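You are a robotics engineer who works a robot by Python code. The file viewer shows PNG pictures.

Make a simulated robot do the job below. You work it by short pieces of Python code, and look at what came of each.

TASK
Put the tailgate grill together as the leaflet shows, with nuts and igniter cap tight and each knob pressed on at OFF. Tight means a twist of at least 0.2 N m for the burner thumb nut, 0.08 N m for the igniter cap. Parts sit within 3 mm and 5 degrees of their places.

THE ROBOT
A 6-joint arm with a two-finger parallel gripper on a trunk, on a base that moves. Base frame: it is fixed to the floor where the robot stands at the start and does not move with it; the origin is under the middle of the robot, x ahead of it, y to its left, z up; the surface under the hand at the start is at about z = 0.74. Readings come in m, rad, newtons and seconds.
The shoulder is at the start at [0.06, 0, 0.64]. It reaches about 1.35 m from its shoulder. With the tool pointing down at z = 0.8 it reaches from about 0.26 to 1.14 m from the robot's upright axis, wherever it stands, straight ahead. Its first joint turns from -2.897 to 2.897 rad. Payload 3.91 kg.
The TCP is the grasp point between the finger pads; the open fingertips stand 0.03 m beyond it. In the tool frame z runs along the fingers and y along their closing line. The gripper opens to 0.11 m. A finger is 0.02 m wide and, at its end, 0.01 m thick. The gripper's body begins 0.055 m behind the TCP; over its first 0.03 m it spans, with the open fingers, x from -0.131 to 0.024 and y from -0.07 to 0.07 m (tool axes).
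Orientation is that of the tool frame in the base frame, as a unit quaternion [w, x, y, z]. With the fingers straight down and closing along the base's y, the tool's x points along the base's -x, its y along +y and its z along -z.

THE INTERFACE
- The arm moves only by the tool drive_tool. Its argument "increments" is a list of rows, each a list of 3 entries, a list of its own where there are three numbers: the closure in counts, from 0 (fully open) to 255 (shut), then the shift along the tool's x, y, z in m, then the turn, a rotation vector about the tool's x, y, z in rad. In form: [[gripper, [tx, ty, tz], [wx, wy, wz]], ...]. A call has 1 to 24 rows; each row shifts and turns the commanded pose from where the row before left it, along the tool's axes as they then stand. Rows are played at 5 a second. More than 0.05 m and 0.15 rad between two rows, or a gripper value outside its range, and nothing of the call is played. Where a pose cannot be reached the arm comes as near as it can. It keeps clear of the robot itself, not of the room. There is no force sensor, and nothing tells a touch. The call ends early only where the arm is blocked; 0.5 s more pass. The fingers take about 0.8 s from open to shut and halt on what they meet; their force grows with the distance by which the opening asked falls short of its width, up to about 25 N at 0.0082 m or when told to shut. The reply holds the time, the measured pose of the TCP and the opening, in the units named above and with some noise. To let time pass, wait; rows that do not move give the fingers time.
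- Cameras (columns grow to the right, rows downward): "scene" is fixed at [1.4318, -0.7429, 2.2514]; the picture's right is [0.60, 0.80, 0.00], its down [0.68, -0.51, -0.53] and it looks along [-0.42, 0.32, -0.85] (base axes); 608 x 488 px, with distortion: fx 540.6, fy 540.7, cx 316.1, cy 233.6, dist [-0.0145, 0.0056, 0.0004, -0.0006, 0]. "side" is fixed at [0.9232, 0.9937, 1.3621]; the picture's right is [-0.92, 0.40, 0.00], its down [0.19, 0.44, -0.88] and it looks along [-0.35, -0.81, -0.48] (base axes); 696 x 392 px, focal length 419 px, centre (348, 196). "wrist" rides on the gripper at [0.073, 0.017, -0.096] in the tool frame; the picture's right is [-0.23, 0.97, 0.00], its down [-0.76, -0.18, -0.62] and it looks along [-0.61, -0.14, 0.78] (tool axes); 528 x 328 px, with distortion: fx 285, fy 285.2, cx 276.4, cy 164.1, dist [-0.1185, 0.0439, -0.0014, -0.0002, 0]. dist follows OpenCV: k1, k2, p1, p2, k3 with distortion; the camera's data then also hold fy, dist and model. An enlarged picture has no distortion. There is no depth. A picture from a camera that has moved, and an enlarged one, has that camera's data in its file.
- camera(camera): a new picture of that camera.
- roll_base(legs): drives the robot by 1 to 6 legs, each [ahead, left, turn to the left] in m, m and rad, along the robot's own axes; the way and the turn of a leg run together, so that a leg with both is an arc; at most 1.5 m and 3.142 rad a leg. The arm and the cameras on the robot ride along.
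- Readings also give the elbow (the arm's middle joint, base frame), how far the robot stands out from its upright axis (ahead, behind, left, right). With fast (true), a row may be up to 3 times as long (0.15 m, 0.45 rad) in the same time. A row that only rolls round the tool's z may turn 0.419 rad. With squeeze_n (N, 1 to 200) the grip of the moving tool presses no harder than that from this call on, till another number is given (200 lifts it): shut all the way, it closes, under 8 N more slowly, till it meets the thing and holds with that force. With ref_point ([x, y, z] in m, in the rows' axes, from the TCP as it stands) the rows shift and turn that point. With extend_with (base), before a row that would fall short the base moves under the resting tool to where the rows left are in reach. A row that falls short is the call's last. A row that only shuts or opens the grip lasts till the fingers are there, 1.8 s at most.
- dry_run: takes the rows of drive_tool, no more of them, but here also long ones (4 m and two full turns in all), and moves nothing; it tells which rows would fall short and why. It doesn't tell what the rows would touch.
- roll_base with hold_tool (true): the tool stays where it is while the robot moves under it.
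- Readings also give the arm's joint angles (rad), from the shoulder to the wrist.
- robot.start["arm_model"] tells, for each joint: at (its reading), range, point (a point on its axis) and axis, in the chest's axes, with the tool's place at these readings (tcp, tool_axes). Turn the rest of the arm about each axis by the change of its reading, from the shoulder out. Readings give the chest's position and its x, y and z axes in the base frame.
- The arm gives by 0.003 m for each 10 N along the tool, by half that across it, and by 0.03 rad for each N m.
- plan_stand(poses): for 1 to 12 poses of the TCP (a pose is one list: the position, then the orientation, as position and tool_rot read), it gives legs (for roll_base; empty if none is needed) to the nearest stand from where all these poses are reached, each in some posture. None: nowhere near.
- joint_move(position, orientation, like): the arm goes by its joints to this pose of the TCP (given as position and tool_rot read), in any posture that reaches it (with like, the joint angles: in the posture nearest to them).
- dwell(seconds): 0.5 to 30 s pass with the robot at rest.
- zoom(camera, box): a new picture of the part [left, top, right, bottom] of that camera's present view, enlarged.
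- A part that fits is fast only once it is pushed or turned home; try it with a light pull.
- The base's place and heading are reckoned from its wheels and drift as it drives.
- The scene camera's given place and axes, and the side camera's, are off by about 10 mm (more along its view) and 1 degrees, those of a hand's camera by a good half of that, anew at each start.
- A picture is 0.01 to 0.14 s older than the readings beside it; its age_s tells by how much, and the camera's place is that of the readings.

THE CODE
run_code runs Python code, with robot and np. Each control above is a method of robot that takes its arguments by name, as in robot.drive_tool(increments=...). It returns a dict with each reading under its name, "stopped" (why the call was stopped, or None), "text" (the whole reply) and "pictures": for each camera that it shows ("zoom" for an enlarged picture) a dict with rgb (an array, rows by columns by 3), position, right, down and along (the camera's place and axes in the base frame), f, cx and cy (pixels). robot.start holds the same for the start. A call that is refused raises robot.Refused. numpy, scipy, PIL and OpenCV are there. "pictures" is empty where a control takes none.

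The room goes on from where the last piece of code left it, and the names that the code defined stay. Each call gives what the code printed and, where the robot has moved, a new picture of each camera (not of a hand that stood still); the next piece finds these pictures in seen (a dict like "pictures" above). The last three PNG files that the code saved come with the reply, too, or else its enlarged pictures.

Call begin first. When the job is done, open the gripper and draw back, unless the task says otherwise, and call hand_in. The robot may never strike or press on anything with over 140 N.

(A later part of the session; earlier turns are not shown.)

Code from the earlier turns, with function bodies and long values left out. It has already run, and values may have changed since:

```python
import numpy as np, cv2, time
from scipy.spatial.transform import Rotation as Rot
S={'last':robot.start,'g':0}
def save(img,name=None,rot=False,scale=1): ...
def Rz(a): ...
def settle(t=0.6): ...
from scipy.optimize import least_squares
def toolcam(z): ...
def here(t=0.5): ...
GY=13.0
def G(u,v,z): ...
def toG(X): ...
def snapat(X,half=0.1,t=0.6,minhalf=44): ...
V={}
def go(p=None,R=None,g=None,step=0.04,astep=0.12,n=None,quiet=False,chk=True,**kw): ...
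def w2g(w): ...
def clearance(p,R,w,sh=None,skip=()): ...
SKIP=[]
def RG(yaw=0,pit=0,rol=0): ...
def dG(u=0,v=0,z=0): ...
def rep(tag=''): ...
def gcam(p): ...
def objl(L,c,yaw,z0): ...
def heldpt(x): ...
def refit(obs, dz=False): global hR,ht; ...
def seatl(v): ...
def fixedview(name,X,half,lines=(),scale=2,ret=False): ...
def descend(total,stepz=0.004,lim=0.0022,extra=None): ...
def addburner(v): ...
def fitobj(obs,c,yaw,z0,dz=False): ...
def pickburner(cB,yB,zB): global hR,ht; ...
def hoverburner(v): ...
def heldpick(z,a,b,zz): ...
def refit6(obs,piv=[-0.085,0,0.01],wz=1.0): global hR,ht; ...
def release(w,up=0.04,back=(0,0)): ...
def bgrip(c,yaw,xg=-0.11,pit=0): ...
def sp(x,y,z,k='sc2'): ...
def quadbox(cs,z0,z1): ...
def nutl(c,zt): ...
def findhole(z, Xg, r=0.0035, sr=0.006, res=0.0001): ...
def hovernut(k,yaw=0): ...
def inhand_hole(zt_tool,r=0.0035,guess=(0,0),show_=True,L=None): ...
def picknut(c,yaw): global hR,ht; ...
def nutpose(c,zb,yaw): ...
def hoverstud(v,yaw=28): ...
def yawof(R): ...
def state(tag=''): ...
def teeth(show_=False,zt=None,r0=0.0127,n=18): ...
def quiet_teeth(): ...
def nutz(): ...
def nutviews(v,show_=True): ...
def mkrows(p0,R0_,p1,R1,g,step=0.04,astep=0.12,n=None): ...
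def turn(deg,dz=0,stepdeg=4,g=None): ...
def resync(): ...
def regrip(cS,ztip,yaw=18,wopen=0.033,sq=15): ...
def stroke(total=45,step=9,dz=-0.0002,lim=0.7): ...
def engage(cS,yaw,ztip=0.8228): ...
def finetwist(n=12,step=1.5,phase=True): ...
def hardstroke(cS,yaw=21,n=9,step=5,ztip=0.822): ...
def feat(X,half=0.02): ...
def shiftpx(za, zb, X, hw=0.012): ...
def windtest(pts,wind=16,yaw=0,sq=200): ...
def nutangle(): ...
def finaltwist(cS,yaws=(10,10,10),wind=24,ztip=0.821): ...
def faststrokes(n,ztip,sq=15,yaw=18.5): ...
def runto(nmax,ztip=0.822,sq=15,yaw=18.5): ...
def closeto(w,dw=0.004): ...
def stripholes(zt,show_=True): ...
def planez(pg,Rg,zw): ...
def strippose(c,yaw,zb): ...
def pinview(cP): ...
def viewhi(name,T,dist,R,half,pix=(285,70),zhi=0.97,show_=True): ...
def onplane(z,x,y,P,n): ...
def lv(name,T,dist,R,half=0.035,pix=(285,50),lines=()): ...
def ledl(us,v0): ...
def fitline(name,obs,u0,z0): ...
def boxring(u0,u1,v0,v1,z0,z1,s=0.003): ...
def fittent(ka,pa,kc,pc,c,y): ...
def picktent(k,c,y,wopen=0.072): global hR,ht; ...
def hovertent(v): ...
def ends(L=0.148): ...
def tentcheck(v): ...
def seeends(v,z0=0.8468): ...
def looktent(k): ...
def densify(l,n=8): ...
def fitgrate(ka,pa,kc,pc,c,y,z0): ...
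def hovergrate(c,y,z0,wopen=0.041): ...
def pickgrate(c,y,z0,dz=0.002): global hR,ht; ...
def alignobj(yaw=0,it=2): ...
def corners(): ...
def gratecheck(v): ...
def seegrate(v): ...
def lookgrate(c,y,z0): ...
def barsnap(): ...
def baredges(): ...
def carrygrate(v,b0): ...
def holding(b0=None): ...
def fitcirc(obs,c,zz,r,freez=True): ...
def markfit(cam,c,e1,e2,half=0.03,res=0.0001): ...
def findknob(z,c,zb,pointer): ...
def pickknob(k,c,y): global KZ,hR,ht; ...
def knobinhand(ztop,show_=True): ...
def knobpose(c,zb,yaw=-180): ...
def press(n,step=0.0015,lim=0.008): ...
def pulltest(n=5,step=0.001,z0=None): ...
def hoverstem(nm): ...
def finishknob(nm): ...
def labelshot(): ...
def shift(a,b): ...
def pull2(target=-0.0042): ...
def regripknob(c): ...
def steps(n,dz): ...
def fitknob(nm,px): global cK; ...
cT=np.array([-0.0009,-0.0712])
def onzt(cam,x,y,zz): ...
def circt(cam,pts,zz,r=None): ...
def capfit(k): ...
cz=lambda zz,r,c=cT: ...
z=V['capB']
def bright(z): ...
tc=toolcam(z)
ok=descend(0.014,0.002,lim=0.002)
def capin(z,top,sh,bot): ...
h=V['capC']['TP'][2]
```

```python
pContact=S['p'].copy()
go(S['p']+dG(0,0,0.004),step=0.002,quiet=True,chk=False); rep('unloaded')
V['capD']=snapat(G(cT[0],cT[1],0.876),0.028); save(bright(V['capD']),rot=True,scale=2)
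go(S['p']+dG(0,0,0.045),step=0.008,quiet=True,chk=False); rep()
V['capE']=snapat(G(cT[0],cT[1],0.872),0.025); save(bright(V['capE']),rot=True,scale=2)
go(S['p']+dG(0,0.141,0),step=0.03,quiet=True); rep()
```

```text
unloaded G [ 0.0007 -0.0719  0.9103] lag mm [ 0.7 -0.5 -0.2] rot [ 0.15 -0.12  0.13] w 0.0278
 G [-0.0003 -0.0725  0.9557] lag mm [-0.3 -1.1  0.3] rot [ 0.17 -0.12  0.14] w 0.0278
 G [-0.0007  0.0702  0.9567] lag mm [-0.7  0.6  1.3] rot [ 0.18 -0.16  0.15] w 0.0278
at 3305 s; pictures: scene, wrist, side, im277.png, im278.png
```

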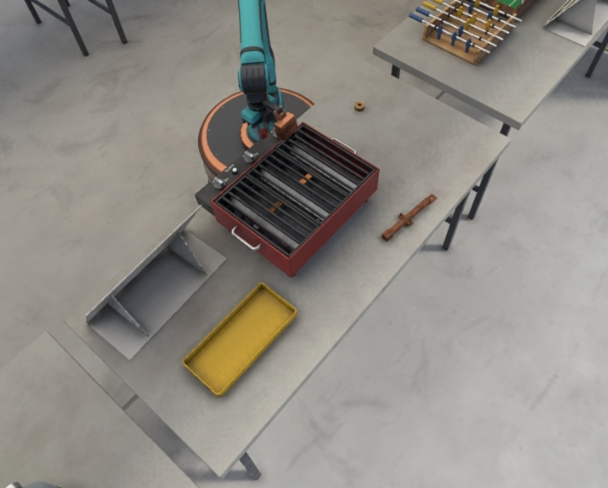

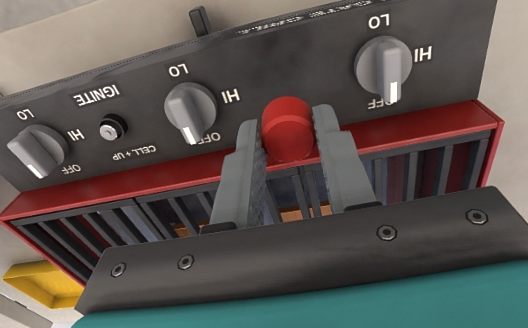

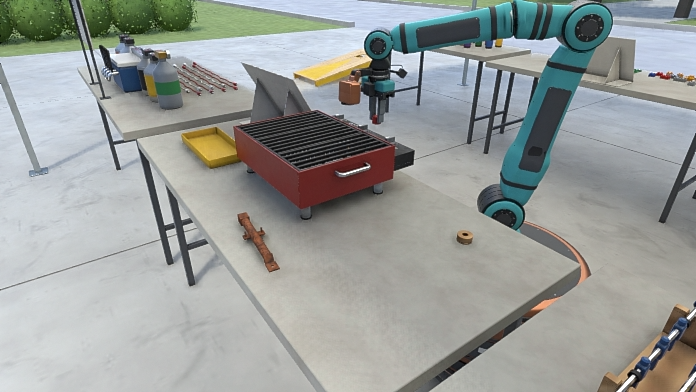

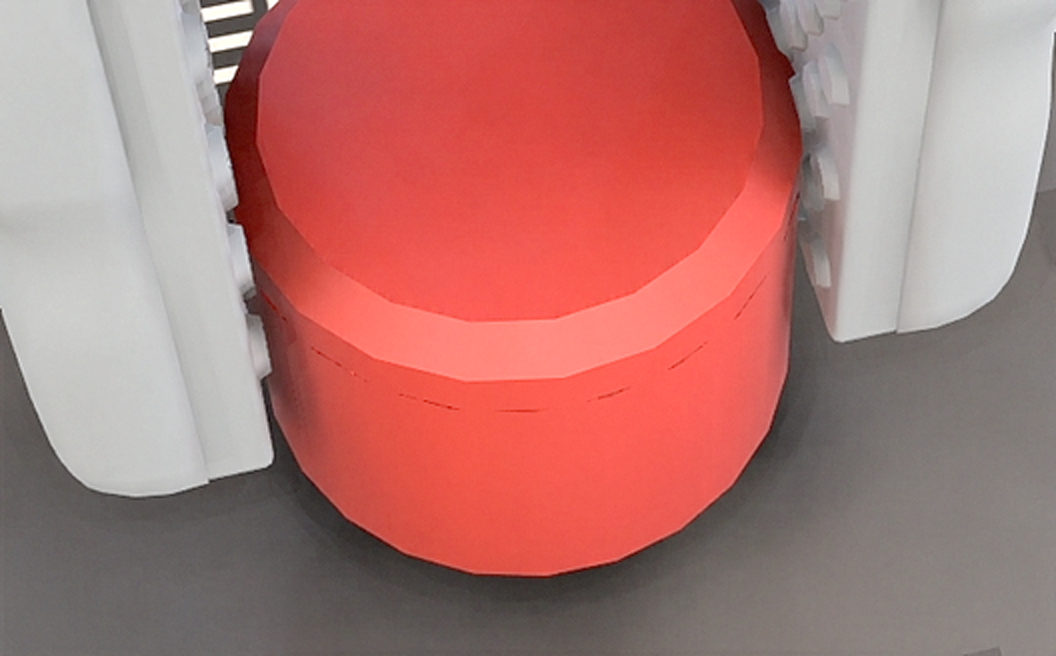

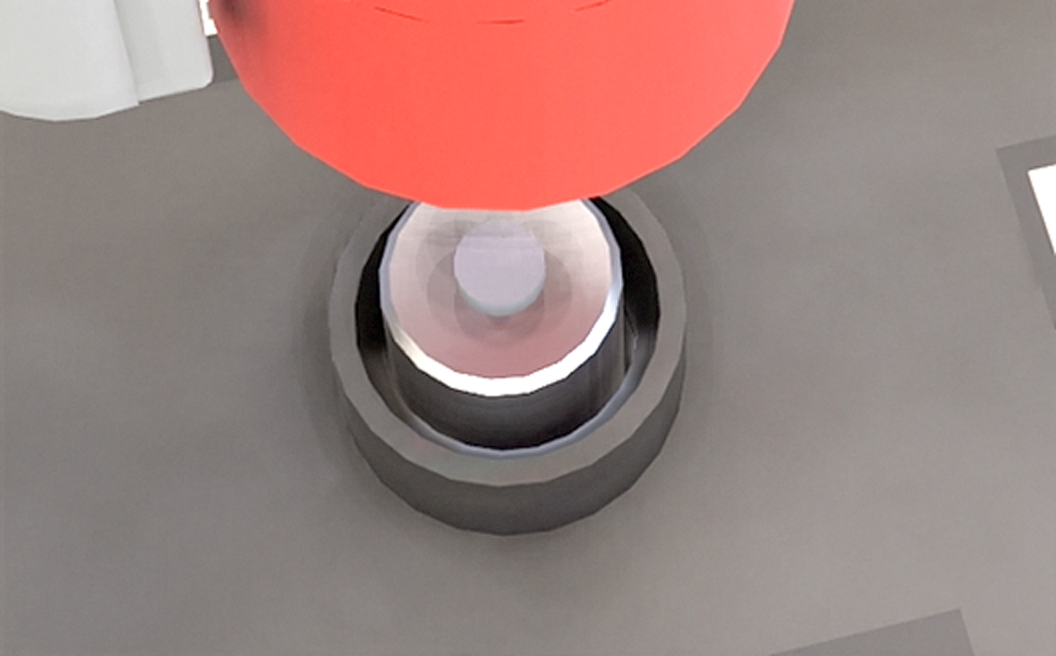

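```python
xD=capin(V['capD'],[(257,124),(262,64),(274,184),(317,248),(386,300),(470,322),(556,320),(638,291),(703,245),(748,184),(763,121),(757,60)],[(224,160),(226,96),(248,238),(299,306),(374,358),(466,381),(563,378),(657,346),(733,292),(783,222),(803,151)],[(302,474),(346,520),(406,555),(475,574),(549,576),(619,561),(683,529),(735,483),(768,431),(788,374)])
p,R=here(); V['capF']=snapat(p+R@np.array([0,0,0.025]),0.032); save(bright(V['capF']),rot=True,scale=2)
tc=toolcam(V['capE']); h=V['capE']['TP'][2]
for zz in (0.8635,0.8655): x1=circt(tc,[(508,535),(459,530),(556,528),(413,513),(600,509),(377,483),(639,478),(355,447),(667,438)],h-zz,r=0.0105)
for zz in (0.8715,0.8735): x2=circt(tc,[(500,487),(450,480),(553,479),(404,459),(601,457),(366,425),(643,422),(339,381),(672,376),(329,330),(686,324),(336,278),(681,273),(661,226)],h-zz)
```

```text
bottom centre [ 2.22  0.5  35.68] tilt deg [-0.   0.1] res 0.2
circ [ 0.07  1.47 10.51] [-0.1  -0.03 -0.07  0.12 -0.03  0.11  0.04 -0.05  0.11  0.03]
circ [ 0.77  1.56 10.5 ] [-0.07 -0.02 -0.06  0.12 -0.03  0.09  0.03 -0.09  0.06  0.01]
circ [ 0.04  1.34 10.55] [ 0.02  0.06 -0.04  0.06 -0.09  0.03 -0.06  0.06 -0.03 -0.02  0.06 -0.12  0.03  0.04  0.  ]
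circ [ 0.89  1.46 10.44] [ 0.02  0.06 -0.04  0.06 -0.09  0.03 -0.06  0.06 -0.03 -0.02  0.06 -0.11  0.03  0.04  0.  ]
at 3306 s; pictures: scene, wrist, side, im279.png
```

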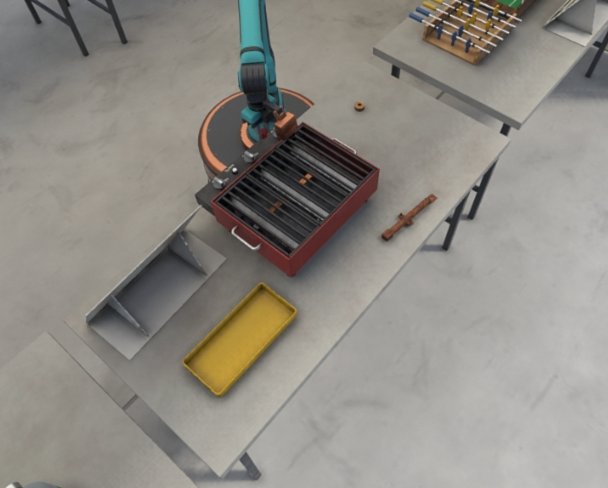

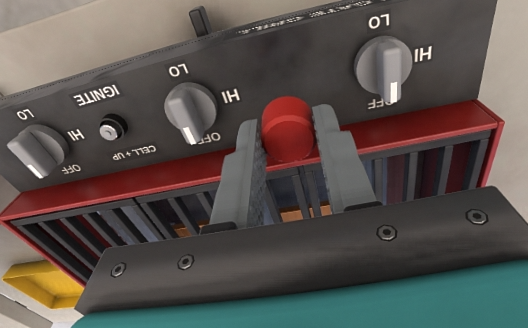

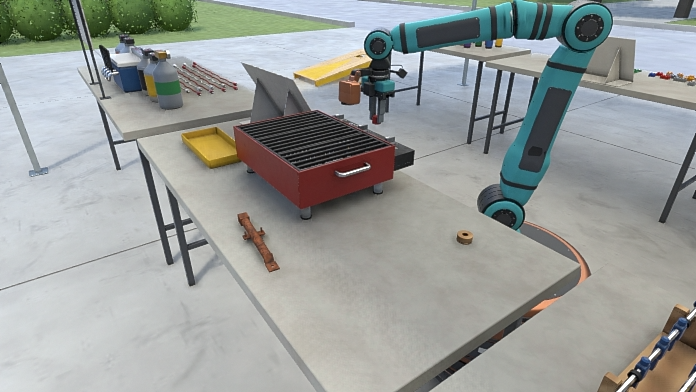

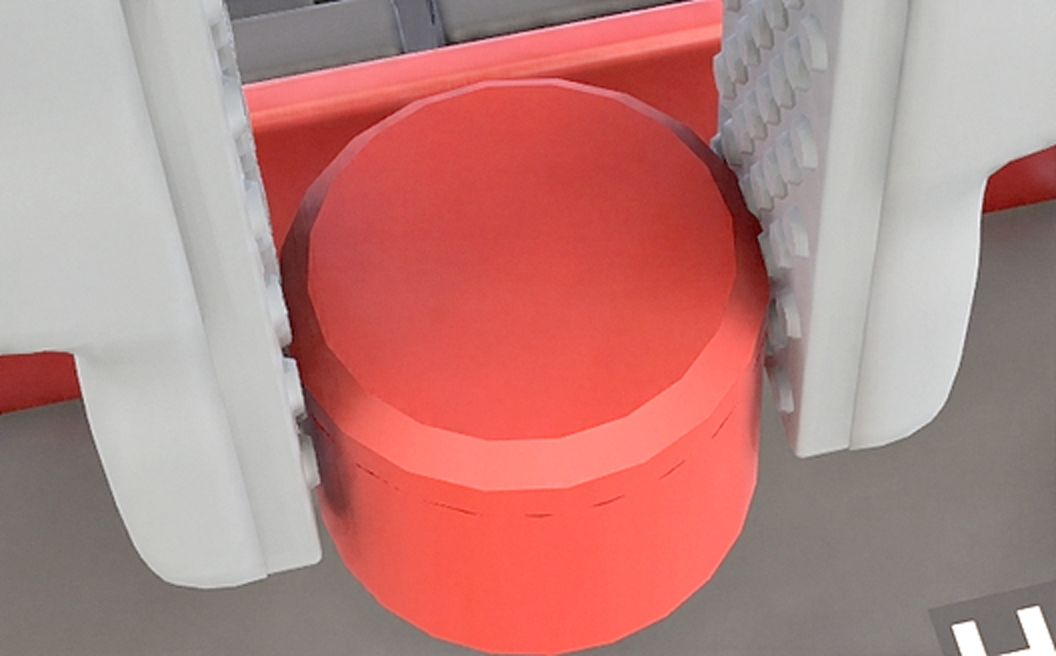

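```python
xF=capin(V['capF'],[(308,263),(312,210),(323,319),(361,375),(421,420),(491,441),(563,438),(631,415),(686,376),(723,322),(737,265),(731,212),(477,87),(530,85)],[(281,294),(284,237),(301,359),(346,423),(411,472),(488,492),(571,489),(647,462),(711,416),(753,358),(771,292),(490,79),(550,78)],[(342,566),(379,607),(432,638),(490,654),(612,644),(666,615),(709,577),(739,531),(756,482)])
ht=np.array([0.0022,0.0005,0.0358])
SKIP[:]=[('held','stems'),('fingers','stems'),('held','panel')]
p,R=nutpose([-0.002,0.070],0.874,0)
go(p,R,step=0.012,quiet=True); rep()
ok=descend(0.012,0.0012,lim=0.0018)
V['capG']=snapat(G(-0.002,0.070,0.876),0.032); save(bright(V['capG']),rot=True,scale=2)
```

```text
bottom centre [ 2.27  0.69 35.46] tilt deg [-0.1  0.8] res 0.45
  clr (0.0143, 'fingers', 'panel', 1.0)
 G [-0.0002  0.0707  0.9113] lag mm [-0.4  1.2  1.5] rot [ 0.17 -0.14  0.12] w 0.0278
  obj [-0.0024  0.071   0.8742] lag [-0.5  0.9  1.4] rot [ 0.19 -0.14  0.12]
  obj [-0.0024  0.0703  0.8725] lag [-0.4  0.1  1. ] rot [ 0.17 -0.11  0.14]
  obj [-0.0028  0.0704  0.871 ] lag [-0.9  0.3  0.7] rot [ 0.18 -0.13  0.13]
  obj [-0.0022  0.0707  0.8701] lag [-0.3  0.6  0.9] rot [ 0.18 -0.14  0.12]
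  obj [-0.0018  0.0699  0.869 ] lag [ 0.1 -0.2  1. ] rot [ 0.12 -0.16  0.18]
  obj [-0.0022  0.0704  0.8668] lag [-0.3  0.3  0. ] rot [ 0.19 -0.15  0.12]
  obj [-0.0013  0.0707  0.8665] lag [0.5 0.6 1. ] rot [ 0.17 -0.2   0.16]
  obj [-0.0017  0.0706  0.8669] lag [0.2 0.4 2.5] rot [ 0.19 -0.18  0.16]
  obj [-0.0017  0.0707  0.8669] lag [0.1 0.5 3.7] rot [ 0.28 -0.23  0.22]
  contact
at 3319 s; pictures: scene, wrist, side, im280.png
```

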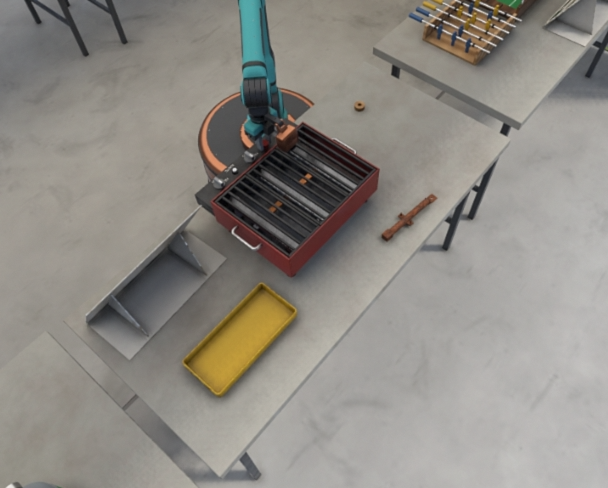

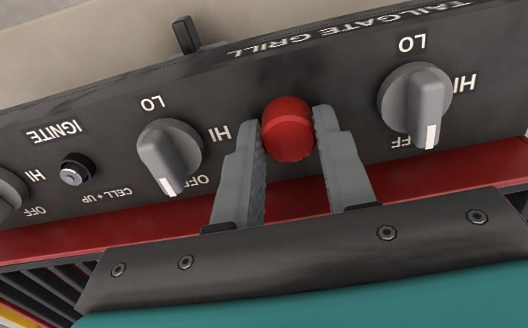

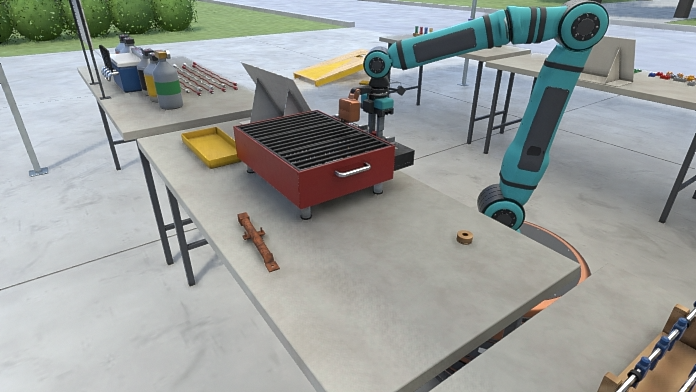

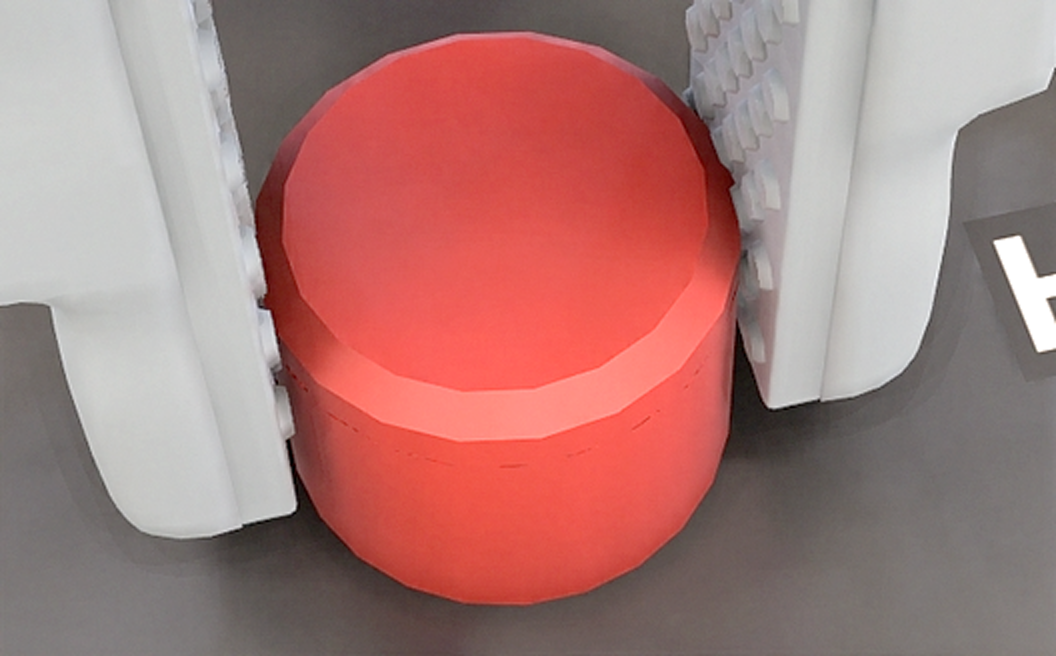

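```python
ZP=0.8668
go(S['p']+dG(0,0,0.0026),step=0.002,quiet=True,chk=False); rep('eased')
go(g=w2g(0.035),quiet=True,chk=False); settle(0.8)
go(S['p']+S['R']@np.array([0.0021,0.0001,0]),quiet=True,chk=False); p,R=rep('shifted')
V['capH']=snapat(p+R@np.array([0,0,0.025]),0.034); save(bright(V['capH']),rot=True,scale=2)
```

```text
eased G [0.0003 0.07   0.9027] lag mm [0.1 0.5 1.1] rot [ 0.2  -0.18  0.16] w 0.0278
shifted G [-0.0024  0.0694  0.9017] lag mm [-0.5 -0.2  0.1] rot [ 0.24 -0.14  0.16] w 0.0346
at 3323 s; pictures: scene, wrist, side, im281.png
```

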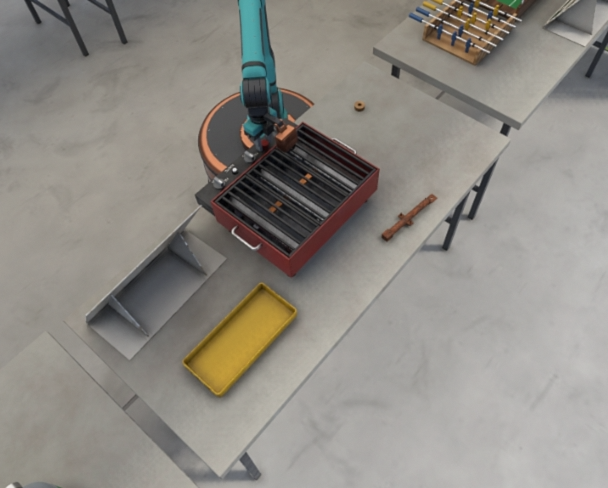

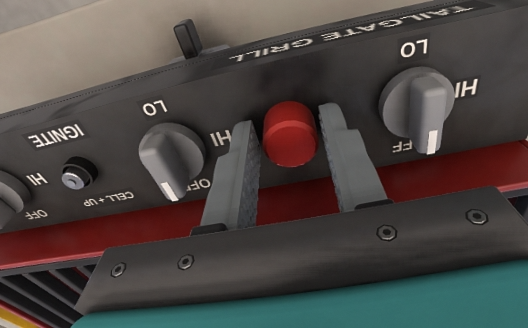

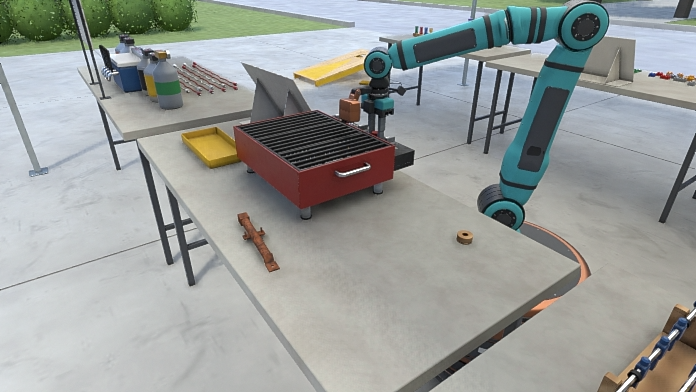

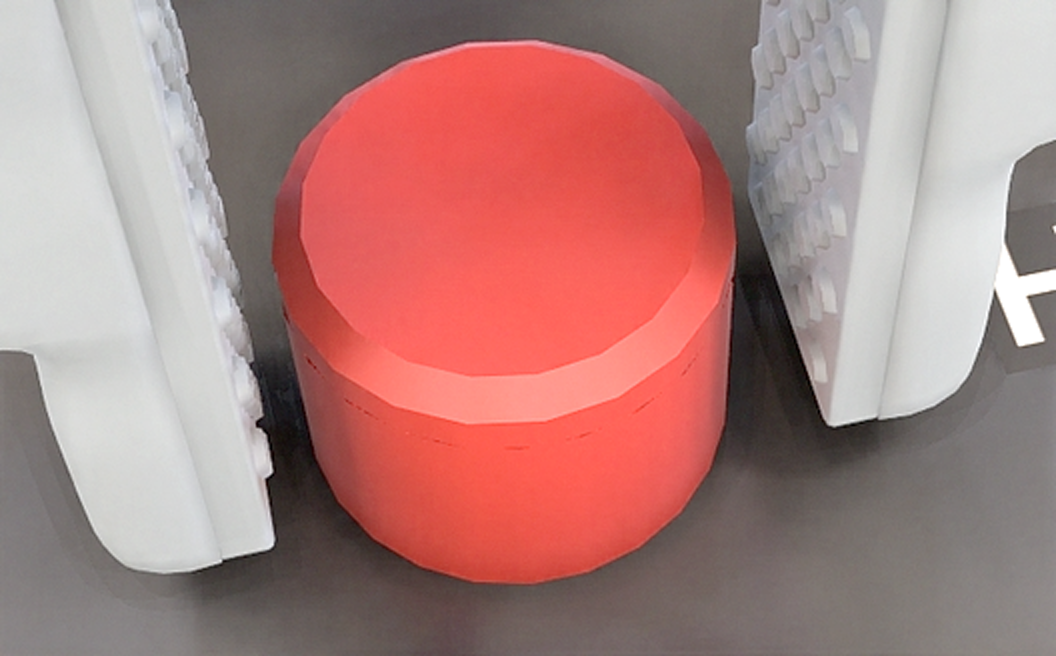

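```python
xH=capin(V['capH'],[(301,213),(303,163),(314,264),(349,317),(406,357),(471,377),(539,374),(602,351),(655,313),(691,263),(704,211),(700,161)],[(273,240),(276,189),(291,300),(333,360),(395,405),(468,424),(546,421),(618,396),(678,353),(719,298),(736,237),(733,184),(474,41),(531,41)],[(315,456),(336,502),(372,541),(421,569),(476,583),(534,583),(590,572),(641,546),(683,510),(711,467),(725,419)])
go(S['p']+S['R']@np.array([xH[0],xH[1]-0.0005,0])*1.0,quiet=True,chk=False) if abs(xH[0])>0.0005 else None
go(g=255,quiet=True,chk=False,squeeze_n=14); settle(1.0); rep('closed')
go(S['p']+dG(0,0,0.012),step=0.004,quiet=True,chk=False)
go(S['p']+dG(0,0,0.045),step=0.015,quiet=True,chk=False); p,R=rep()
V['capI']=snapat(p+R@np.array([0,0,0.025]),0.034); save(bright(V['capI']),rot=True,scale=2)
```

```text
bottom centre [ 0.08  1.01 33.91] tilt deg [0.1 0.3] res 0.45
closed G [-0.0021  0.0698  0.9016] lag mm [-0.2  0.2  0. ] rot [ 0.23 -0.02  0.16] w 0.0278
 G [-0.0014  0.0706  0.9586] lag mm [0.5 1.  0. ] rot [ 0.24 -0.01  0.19] w 0.0278
at 3328 s; pictures: scene, wrist, side, im282.png
```

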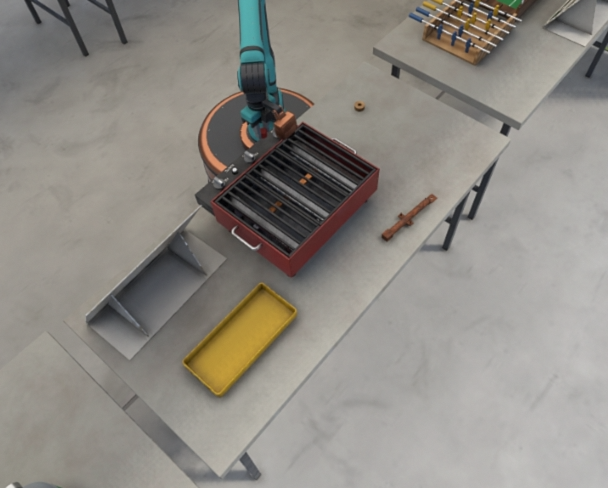

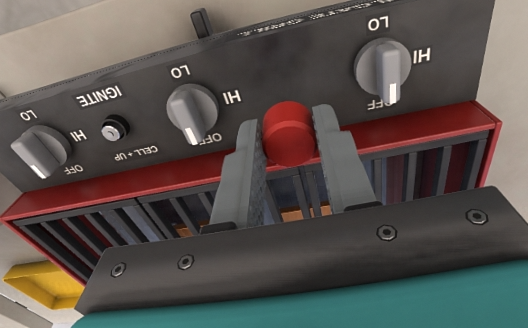

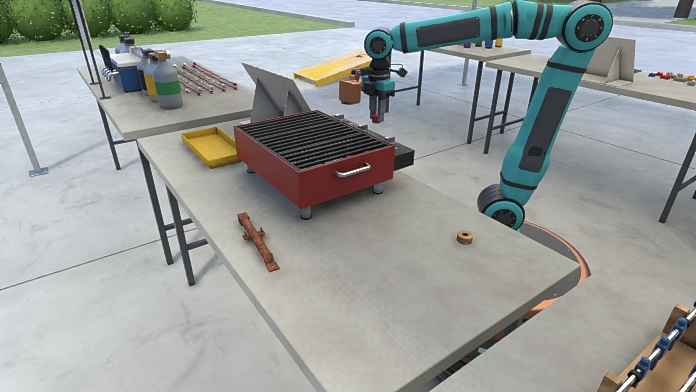

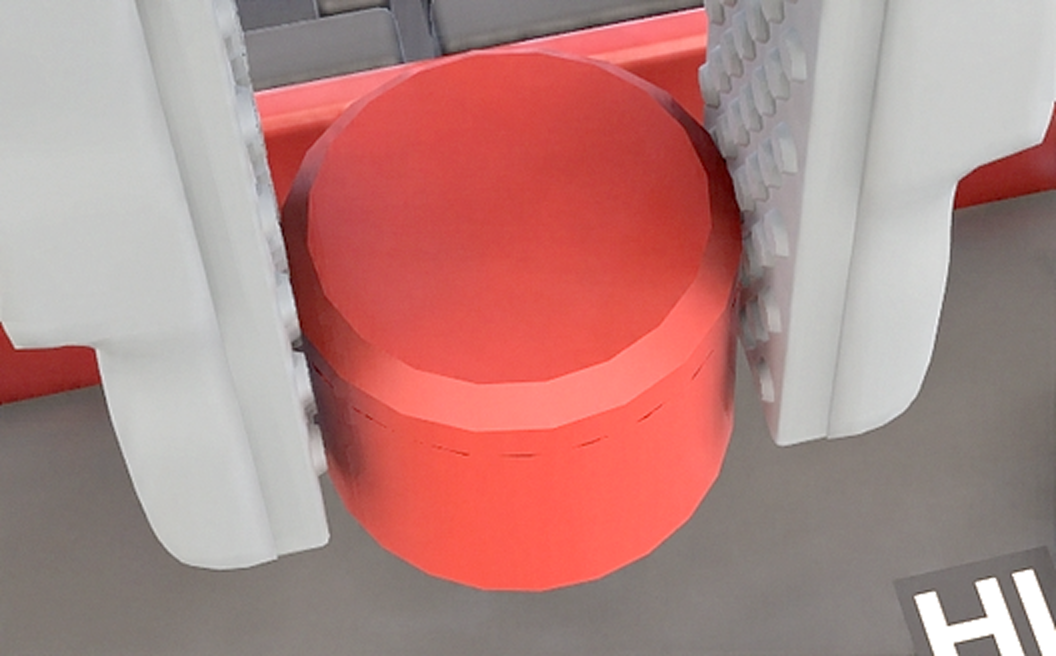

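```python
xI=capin(V['capI'],[(307,221),(309,171),(320,272),(356,324),(411,364),(477,384),(545,382),(609,359),(661,321),(698,271),(711,218),(706,168)],[(297,308),(339,367),(401,411),(474,431),(552,428),(624,404),(684,361),(726,305),(743,244)],[(342,509),(380,549),(426,576),(482,591),(540,591),(596,579),(648,553),(688,517),(717,473),(731,427)])
ht=np.array([-0.0001,0.0005,0.0347])
SKIP[:]=[('held','stems'),('fingers','stems')]
cT2=np.array([-0.0019,-0.0706])
p,R=nutpose(cT2,0.924,0); go(p,R,step=0.03,quiet=True)
p,R=nutpose(cT2,0.886,0); go(p,R,step=0.01,quiet=True); rep()
V['capJ']=snapat(G(cT[0],cT[1],0.877),0.028); save(bright(V['capJ']),rot=True,scale=2)
```

```text
bottom centre [ 0.26  0.68 33.52] tilt deg [-0.   0.4] res 0.4
  clr (0.019, 'held', 'panel', 1.0)
 G [-0.002  -0.0715  0.9209] lag mm [-0.  -0.5  0.1] rot [0.28 0.01 0.15] w 0.0278
at 3333 s; pictures: scene, wrist, side, im283.png
```

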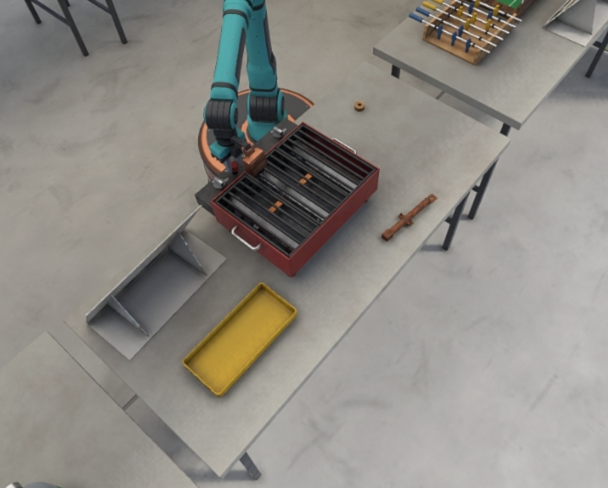

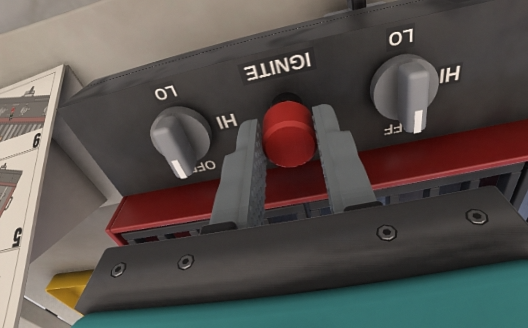

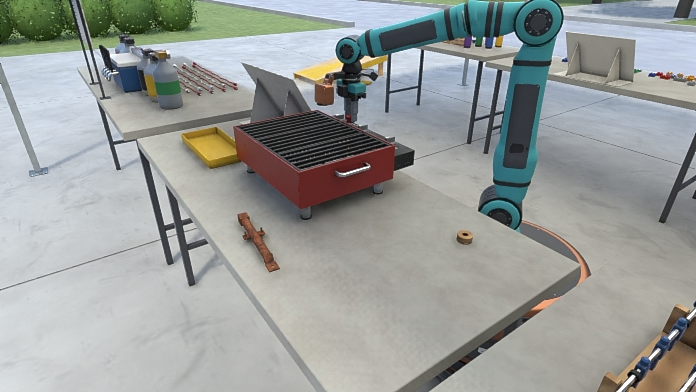

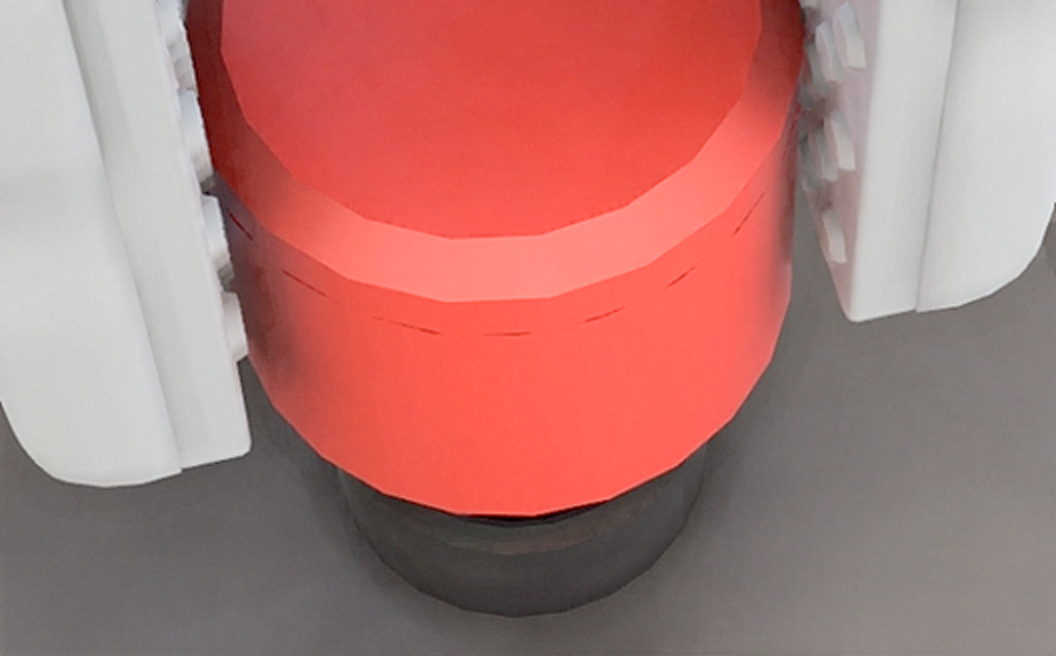

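```python
z=V['capJ']; tc=toolcam(z); h=z['TP'][2]; print(h)
x1=circt(tc,[(517,617),(462,611),(573,608),(412,590),(623,587),(374,557),(661,556),(686,516)],h-ZP,r=0.0105)
x2=circt(tc,[(511,556),(456,548),(570,545),(404,524),(622,522)],h-ZP-0.008,r=0.0105)
xb=circt(tc,[(273,408),(317,455),(379,493),(453,514),(531,517),(608,501),(677,468),(732,419),(771,364),(791,300)],0.0347,r=0.0143)
```

```text
0.92087620615599
circ [-0.06  0.73 10.49] [-0.01  0.03 -0.03  0.03  0.05 -0.06  0.06 -0.1  -0.02]
circ [ 0.04  0.69 10.5 ] [ 0.1   0.04 -0.04 -0.08 -0.04 -0.01]
circ [-0.23  0.37 14.31] [ 0.03  0.04  0.03 -0.02 -0.03 -0.03  0.   -0.05  0.05  0.06  0.03]
at 3333 s; pictures: none, as the robot has not moved
```

```python
go(S['p']+S['R']@np.array([0.0002,0.0003,0]),quiet=True,chk=False)
descend(0.008,0.004,lim=0.003)
ok=descend(0.008,0.001,lim=0.0016); print(ok)
V['capK']=snapat(G(cT[0],cT[1],0.880),0.032); save(bright(V['capK']),rot=True,scale=2)
```

```text
obj [-0.0019 -0.0703  0.8816] lag [ 0.2 -0.2 -0.4] rot [0.33 0.01 0.13]
  obj [-0.0006 -0.0703  0.8786] lag [ 1.5 -0.3  0.6] rot [ 0.31 -0.03  0.14]
  obj [-0.002  -0.0699  0.8769] lag [ 0.1  0.2 -0.1] rot [ 0.32 -0.    0.14]
  obj [-0.002  -0.0699  0.8769] lag [0.1 0.2 0.9] rot [ 0.32 -0.    0.14]
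  obj [-0.0023 -0.0706  0.876 ] lag [-0.2 -0.5  1. ] rot [0.28 0.01 0.14]
  obj [-0.0019 -0.0707  0.8744] lag [ 0.2 -0.6  0.4] rot [0.3  0.01 0.18]
  obj [-0.0034 -0.0706  0.8734] lag [-1.3 -0.5  0.4] rot [ 0.33 -0.03  0.13]
  obj [-0.0026 -0.0704  0.8716] lag [-0.5 -0.3 -0.4] rot [0.36 0.03 0.1 ]
  obj [-0.0025 -0.0706  0.8715] lag [-0.4 -0.5  0.5] rot [ 0.34 -0.05  0.16]
  obj [-0.0025 -0.0706  0.8715] lag [-0.4 -0.6  1.5] rot [ 0.31 -0.05  0.15]
True
at 3345 s; pictures: scene, wrist, side, im284.png
```

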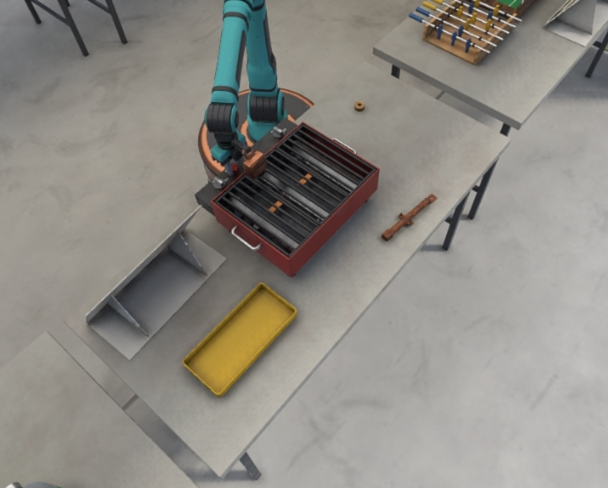

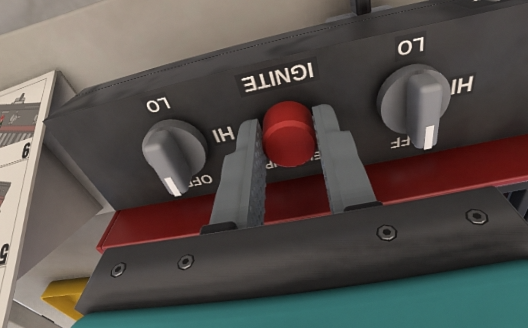

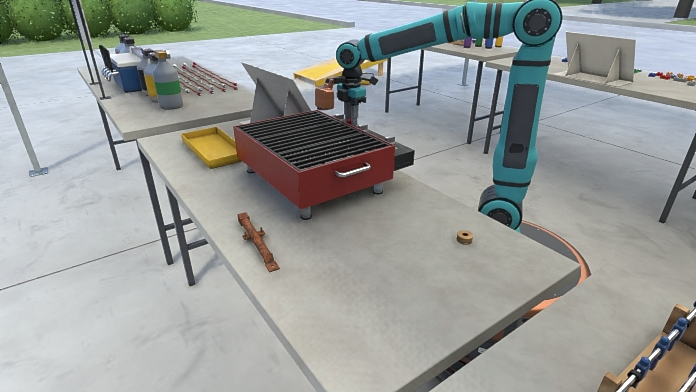

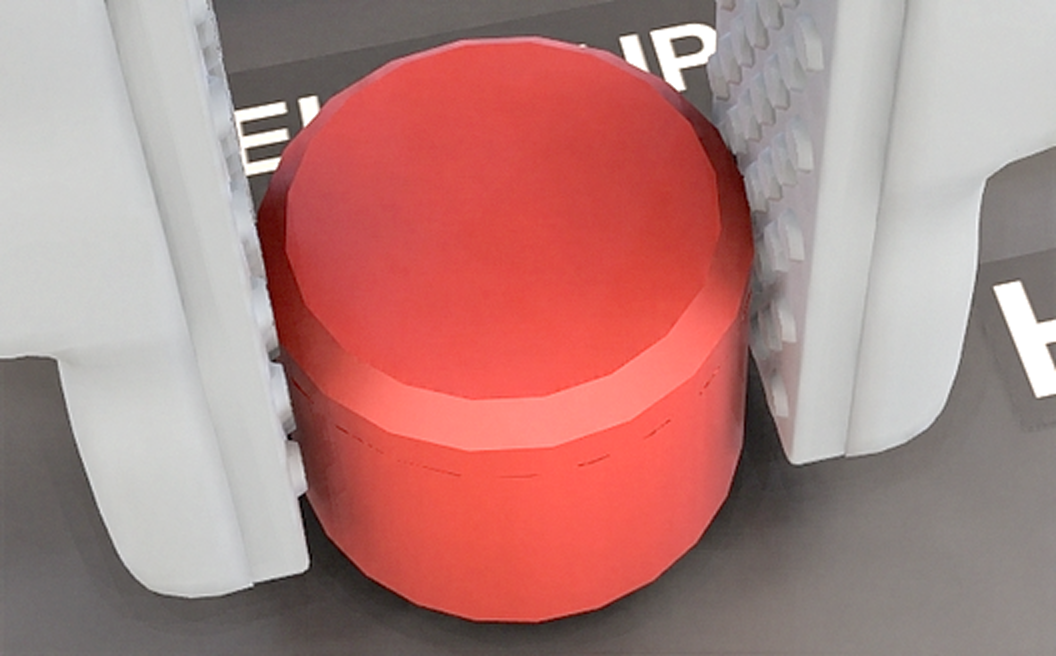

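```python
for y in (90,60,45,0,-45,-60,-90,-120):
    print(y,clearance(S['p']+dG(0,0,-0.003),RG(y),0.037,skip=[('fingers','stems')])[:4])
def capshot(name,show=True,half=0.034):
    p,R=here(); V[name]=snapat(p+R@np.array([0,0,0.025]),half)
    if show: save(bright(V[name]),rot=True,scale=2)
    return V[name]
```

```text
90 [(0.0062, 'fingers', 'panel'), (0.0137, 'fingers', 'walls'), (0.0196, 'fingers', 'ledges'), (0.0213, 'fingers', 'grateM')]
60 [(0.0062, 'fingers', 'panel'), (0.0131, 'fingers', 'walls'), (0.019, 'fingers', 'ledges'), (0.0207, 'fingers', 'grateR')]
45 [(0.0063, 'fingers', 'panel'), (0.0162, 'fingers', 'walls'), (0.022, 'fingers', 'ledges'), (0.0238, 'fingers', 'grateR')]
0 [(0.0062, 'fingers', 'panel'), (0.0224, 'fingers', 'knobM'), (0.0228, 'fingers', 'knobR'), (0.0362, 'fingers', 'walls')]
-45 [(0.0062, 'fingers', 'panel'), (0.0162, 'fingers', 'walls'), (0.0219, 'fingers', 'ledges'), (0.0238, 'fingers', 'grateM')]
-60 [(0.0062, 'fingers', 'panel'), (0.0131, 'fingers', 'walls'), (0.019, 'fingers', 'ledges'), (0.0207, 'fingers', 'grateM')]
-90 [(0.0062, 'fingers', 'panel'), (0.0137, 'fingers', 'walls'), (0.0196, 'fingers', 'ledges'), (0.0213, 'fingers', 'grateM')]
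-120 [(0.0062, 'fingers', 'panel'), (0.0131, 'fingers', 'walls'), (0.019, 'fingers', 'ledges'), (0.0207, 'fingers', 'grateR')]
at 3345 s; pictures: none, as the robot has not moved
```

```python
def capphase(z,zb=None):
    # facet phase (deg mod 18) and centre of the cap in the tool frame, from its red outline at the near bottom edge
    zb=ht[2] if zb is None else zb
    a=np.array(z['rgb']).astype(np.float32); red=a[...,0]-0.5*(a[...,1]+a[...,2])
    tc=toolcam(z); th=np.radians(np.arange(-45,72,0.5)); rr=np.arange(0.010,0.019,0.00005); out=[]
    from scipy.ndimage import map_coordinates
    for t in th:
        P=np.stack([rr*np.cos(t),0.0004+rr*np.sin(t),np.full_like(rr,zb)],1)
        d=P-np.array(tc['position']); x=d@tc['right']; y=d@tc['down']; w=d@tc['along']
        prof=map_coordinates(red,[tc['cy']+tc['f']*y/w,tc['cx']+tc['f']*x/w],order=1,mode='nearest')
        hi=np.median(prof[:20]); k=np.where(prof<0.5*hi)[0]
        if len(k)==0 or k[0]==0: out.append(np.nan); continue
        k=k[0]; out.append(rr[k-1]+0.00005*(prof[k-1]-0.5*hi)/(prof[k-1]-prof[k]))
    r=np.array(out); m=np.isfinite(r); th=th[m]; r=r[m]
    A=np.stack([np.cos(th),np.sin(th),np.cos(20*th),np.sin(20*th)],1); c=np.linalg.lstsq(A,r-0.01418,rcond=None)[0]
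    return round(np.degrees(np.arctan2(c[3],c[2]))/20%18,1),(c[:2]*1000+[0,0.4]).round(2),round(np.hypot(c[2],c[3])*1000,3)
for k in ('capI','capJ','capK'): print(k,capphase(V[k]))
TOT=[0]
def capturn(deg,dz=0,n=1,show=False):
    for i in range(n):
        turn(deg,dz=dz,stepdeg=5); TOT[0]+=deg
        z=capshot('capT',show=False); p,R=z['TP'],z['TR']
        print(TOT[0],'yaw %.0f'%yawof(S['R']),'obj',toG(p+R@ht),'lag',((p-S['p'])@Rz(GY)*1000).round(1),'rot',(np.degrees(Rot.from_matrix(R@S['R'].T).as_rotvec())@Rz(GY)).round(2),'w',S['last']['gripper_width'],capphase(z))
    if show: save(bright(z),rot=True,scale=2)
capturn(30,dz=-0.0002,n=3,show=True)
```

```text
capI (np.float64(0.9), array([-0.27,  0.35]), np.float64(0.004))
capJ (np.float64(1.0), array([-0.29,  0.38]), np.float64(0.003))
capK (np.float64(5.3), array([-0.26,  0.42]), np.float64(0.004))
30 yaw -30 obj [-0.0018 -0.0702  0.8714] lag [0.1 0.1 1.6] rot [ 0.2  -0.06  0.22] w 0.0278 (np.float64(6.4), array([-0.29,  0.33]), np.float64(0.063))
60 yaw -60 obj [-0.0018 -0.0696  0.8705] lag [-0.1  0.7  0.9] rot [0.43 0.01 0.22] w 0.0278 (np.float64(6.3), array([-0.36,  0.37]), np.float64(0.04))
90 yaw -90 obj [-0.0005 -0.0698  0.8705] lag [1.  0.9 1.1] rot [ 0.31 -0.35  0.32] w 0.0278 (np.float64(0.1), array([-0.31,  0.43]), np.float64(0.005))
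at 3354 s; pictures: scene, wrist, side, im285.png
```

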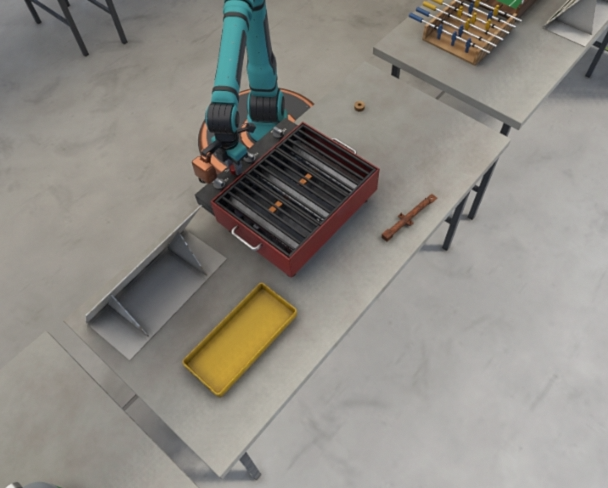

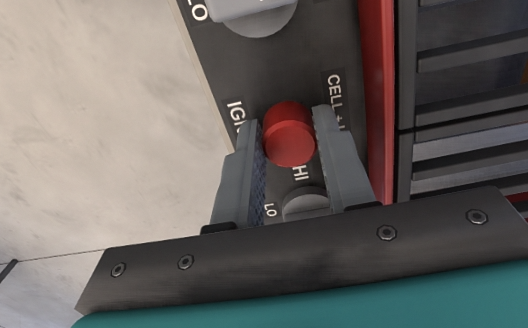

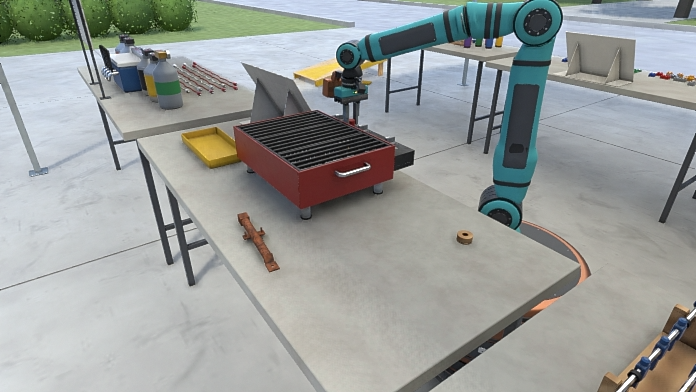

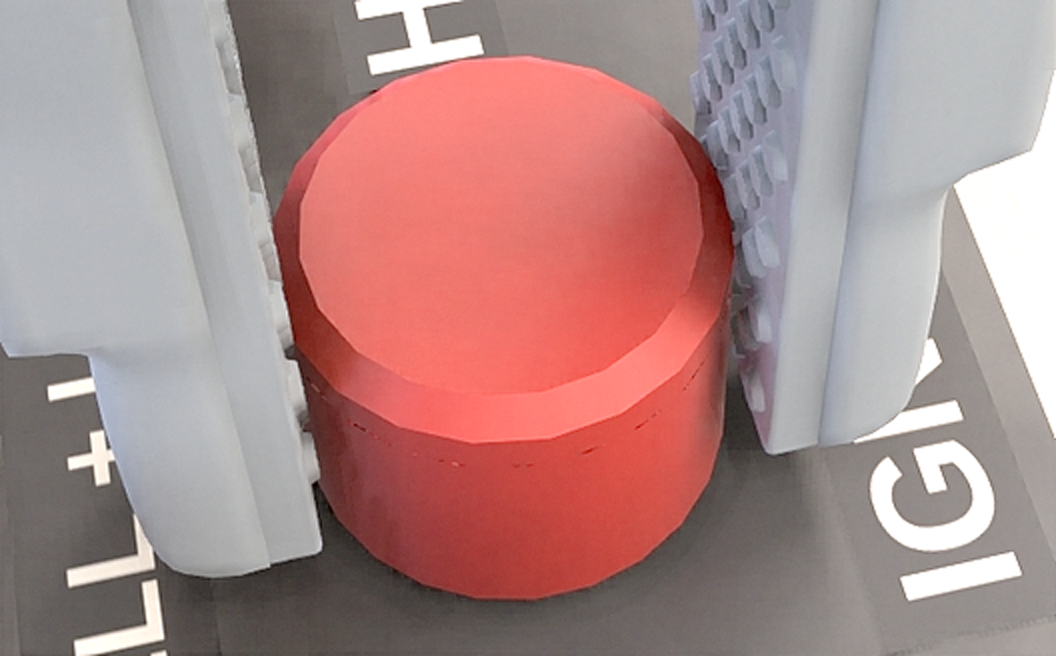

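```python
from scipy.ndimage import map_coordinates
def polar(z,zb,th,rr,img,c=(-0.0003,0.0004)):
    tc=toolcam(z); TH,RR=np.meshgrid(th,rr,indexing='ij')
    P=np.stack([c[0]+RR*np.cos(TH),c[1]+RR*np.sin(TH),np.full_like(RR,zb)],-1)
    d=P-np.array(tc['position']); x=d@tc['right']; y=d@tc['down']; w=d@tc['along']
    return map_coordinates(img,[tc['cy']+tc['f']*y/w,tc['cx']+tc['f']*x/w],order=1,mode='nearest')
def capphase(z,zb=None,ret=False):
    zb=ht[2] if zb is None else zb
    a=np.array(z['rgb']).astype(np.float32); red=a[...,0]-0.5*(a[...,1]+a[...,2])
    th=np.radians(np.arange(-45,72,0.5)); rr=np.arange(0.012,0.017,0.00002)
    pr=polar(z,zb,th,rr,red); from scipy.ndimage import gaussian_filter1d
    g=-gaussian_filter1d(pr,3,axis=1,order=1); g=np.clip(g,0,None)**3
    r=(g*rr).sum(1)/g.sum(1)
    A=np.stack([np.ones_like(th),np.cos(th),np.sin(th),np.cos(2*th),np.sin(2*th),np.cos(20*th),np.sin(20*th)],1); c=np.linalg.lstsq(A,r,rcond=None)[0]
    out=(float(round(np.degrees(np.arctan2(c[6],c[5]))/20%18,1)),float(round(np.hypot(c[5],c[6])*1000,3)))
    return (out,th,r) if ret else out
for k in ('capI','capJ','capK','capT'):
    o,th,r=capphase(V[k],ret=True); print(k,o,(r[::4]*1000).round(2))
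```

```text
capI (16.1, 0.009) [14.2  14.21 14.23 14.27 14.29 14.25 14.2  14.19 14.18 14.19 14.23 14.26 14.26 14.21 14.18 14.17 14.17 14.19 14.24 14.25 14.22 14.18 14.16 14.16
 14.16 14.2  14.25 14.24 14.19 14.16 14.15 14.16 14.19 14.22 14.26 14.22 14.18 14.16 14.16 14.17 14.19 14.25 14.24 14.19 14.17 14.15 14.16 14.18
 14.22 14.26 14.2  14.17 14.15 14.13 14.14 14.17 14.23 14.21 14.16]
capJ (16.1, 0.009) [14.18 14.19 14.2  14.23 14.27 14.21 14.18 14.17 14.15 14.17 14.2  14.25 14.23 14.19 14.16 14.14 14.15 14.17 14.21 14.26 14.22 14.17 14.16 14.16
 14.18 14.21 14.25 14.26 14.21 14.18 14.15 14.17 14.19 14.23 14.27 14.22 14.18 14.17 14.16 14.17 14.2  14.25 14.25 14.21 14.16 14.16 14.17 14.18
 14.23 14.27 14.22 14.19 14.17 14.16 14.16 14.19 14.24 14.24 14.2 ]
capK (14.4, 0.008) [14.16 14.18 14.2  14.24 14.28 14.22 14.19 14.16 14.17 14.19 14.22 14.28 14.25 14.21 14.2  14.18 14.19 14.22 14.27 14.3  14.26 14.23 14.21 14.21
 14.23 14.26 14.31 14.31 14.26 14.23 14.22 14.22 14.25 14.29 14.33 14.3  14.25 14.24 14.24 14.25 14.3  14.34 14.32 14.28 14.24 14.24 14.26 14.28
 14.31 14.34 14.3  14.25 14.25 14.25 14.27 14.28 14.33 14.29 14.23]
capT (15.2, 0.009) [14.09 14.1  14.14 14.19 14.19 14.15 14.11 14.1  14.12 14.12 14.17 14.23 14.18 14.14 14.13 14.12 14.13 14.17 14.22 14.23 14.18 14.16 14.15 14.15
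 14.17 14.22 14.28 14.25 14.21 14.19 14.18 14.2  14.23 14.28 14.3  14.24 14.21 14.2  14.21 14.23 14.27 14.32 14.28 14.24 14.22 14.22 14.22 14.26
 14.3  14.32 14.27 14.24 14.21 14.22 14.24 14.29 14.33 14.28 14.25]
at 3354 s; pictures: none, as the robot has not moved
```

```python
from scipy.ndimage import gaussian_filter1d
def capphase(z,zb=None,ret=False):
    zb=ht[2] if zb is None else zb
    a=np.array(z['rgb']).astype(np.float32); red=a[...,0]-0.5*(a[...,1]+a[...,2])
    th=np.radians(np.arange(-45,72,0.5)); rr=np.arange(0.0115,0.0175,0.00002)
    pr=polar(z,zb,th,rr,red)
    g=-gaussian_filter1d(pr,3,axis=1,order=1); g=np.clip(g,0,None)**3
    r=(g*rr).sum(1)/g.sum(1)
    A=np.stack([np.ones_like(th),np.cos(th),np.sin(th),np.cos(2*th),np.sin(2*th),np.cos(24*th),np.sin(24*th)],1); c=np.linalg.lstsq(A,r,rcond=None)[0]
    B=np.stack([np.cos(th),np.sin(th)],1); cc=np.linalg.lstsq(B,r-0.0142,rcond=None)[0]
    out=(float(round(np.degrees(np.arctan2(c[6],c[5]))/24%15,1)),float(round(np.hypot(c[5],c[6])*1000,3)),(cc*1000+[-0.3,0.4]).round(2))
    return (out,th,r) if ret else out
for k in ('capI','capJ','capK','capT'): print(k,capphase(V[k]))
capturn(30,dz=-0.0002,n=1,show=True)
```

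```text
capI (7.8, 0.048, array([-0.3 ,  0.37]))
capJ (7.9, 0.048, array([-0.3,  0.4]))
capK (7.5, 0.048, array([-0.25,  0.46]))
capT (7.2, 0.051, array([-0.31,  0.49]))
120 yaw -120 obj [-0.     -0.0689  0.8703] lag [1.5 1.9 1. ] rot [ 0.45 -0.38  0.32] w 0.0278 (6.7, 0.05, array([-0.21,  0.51]))
at 3356 s; pictures: scene, wrist, side, im286.png
```

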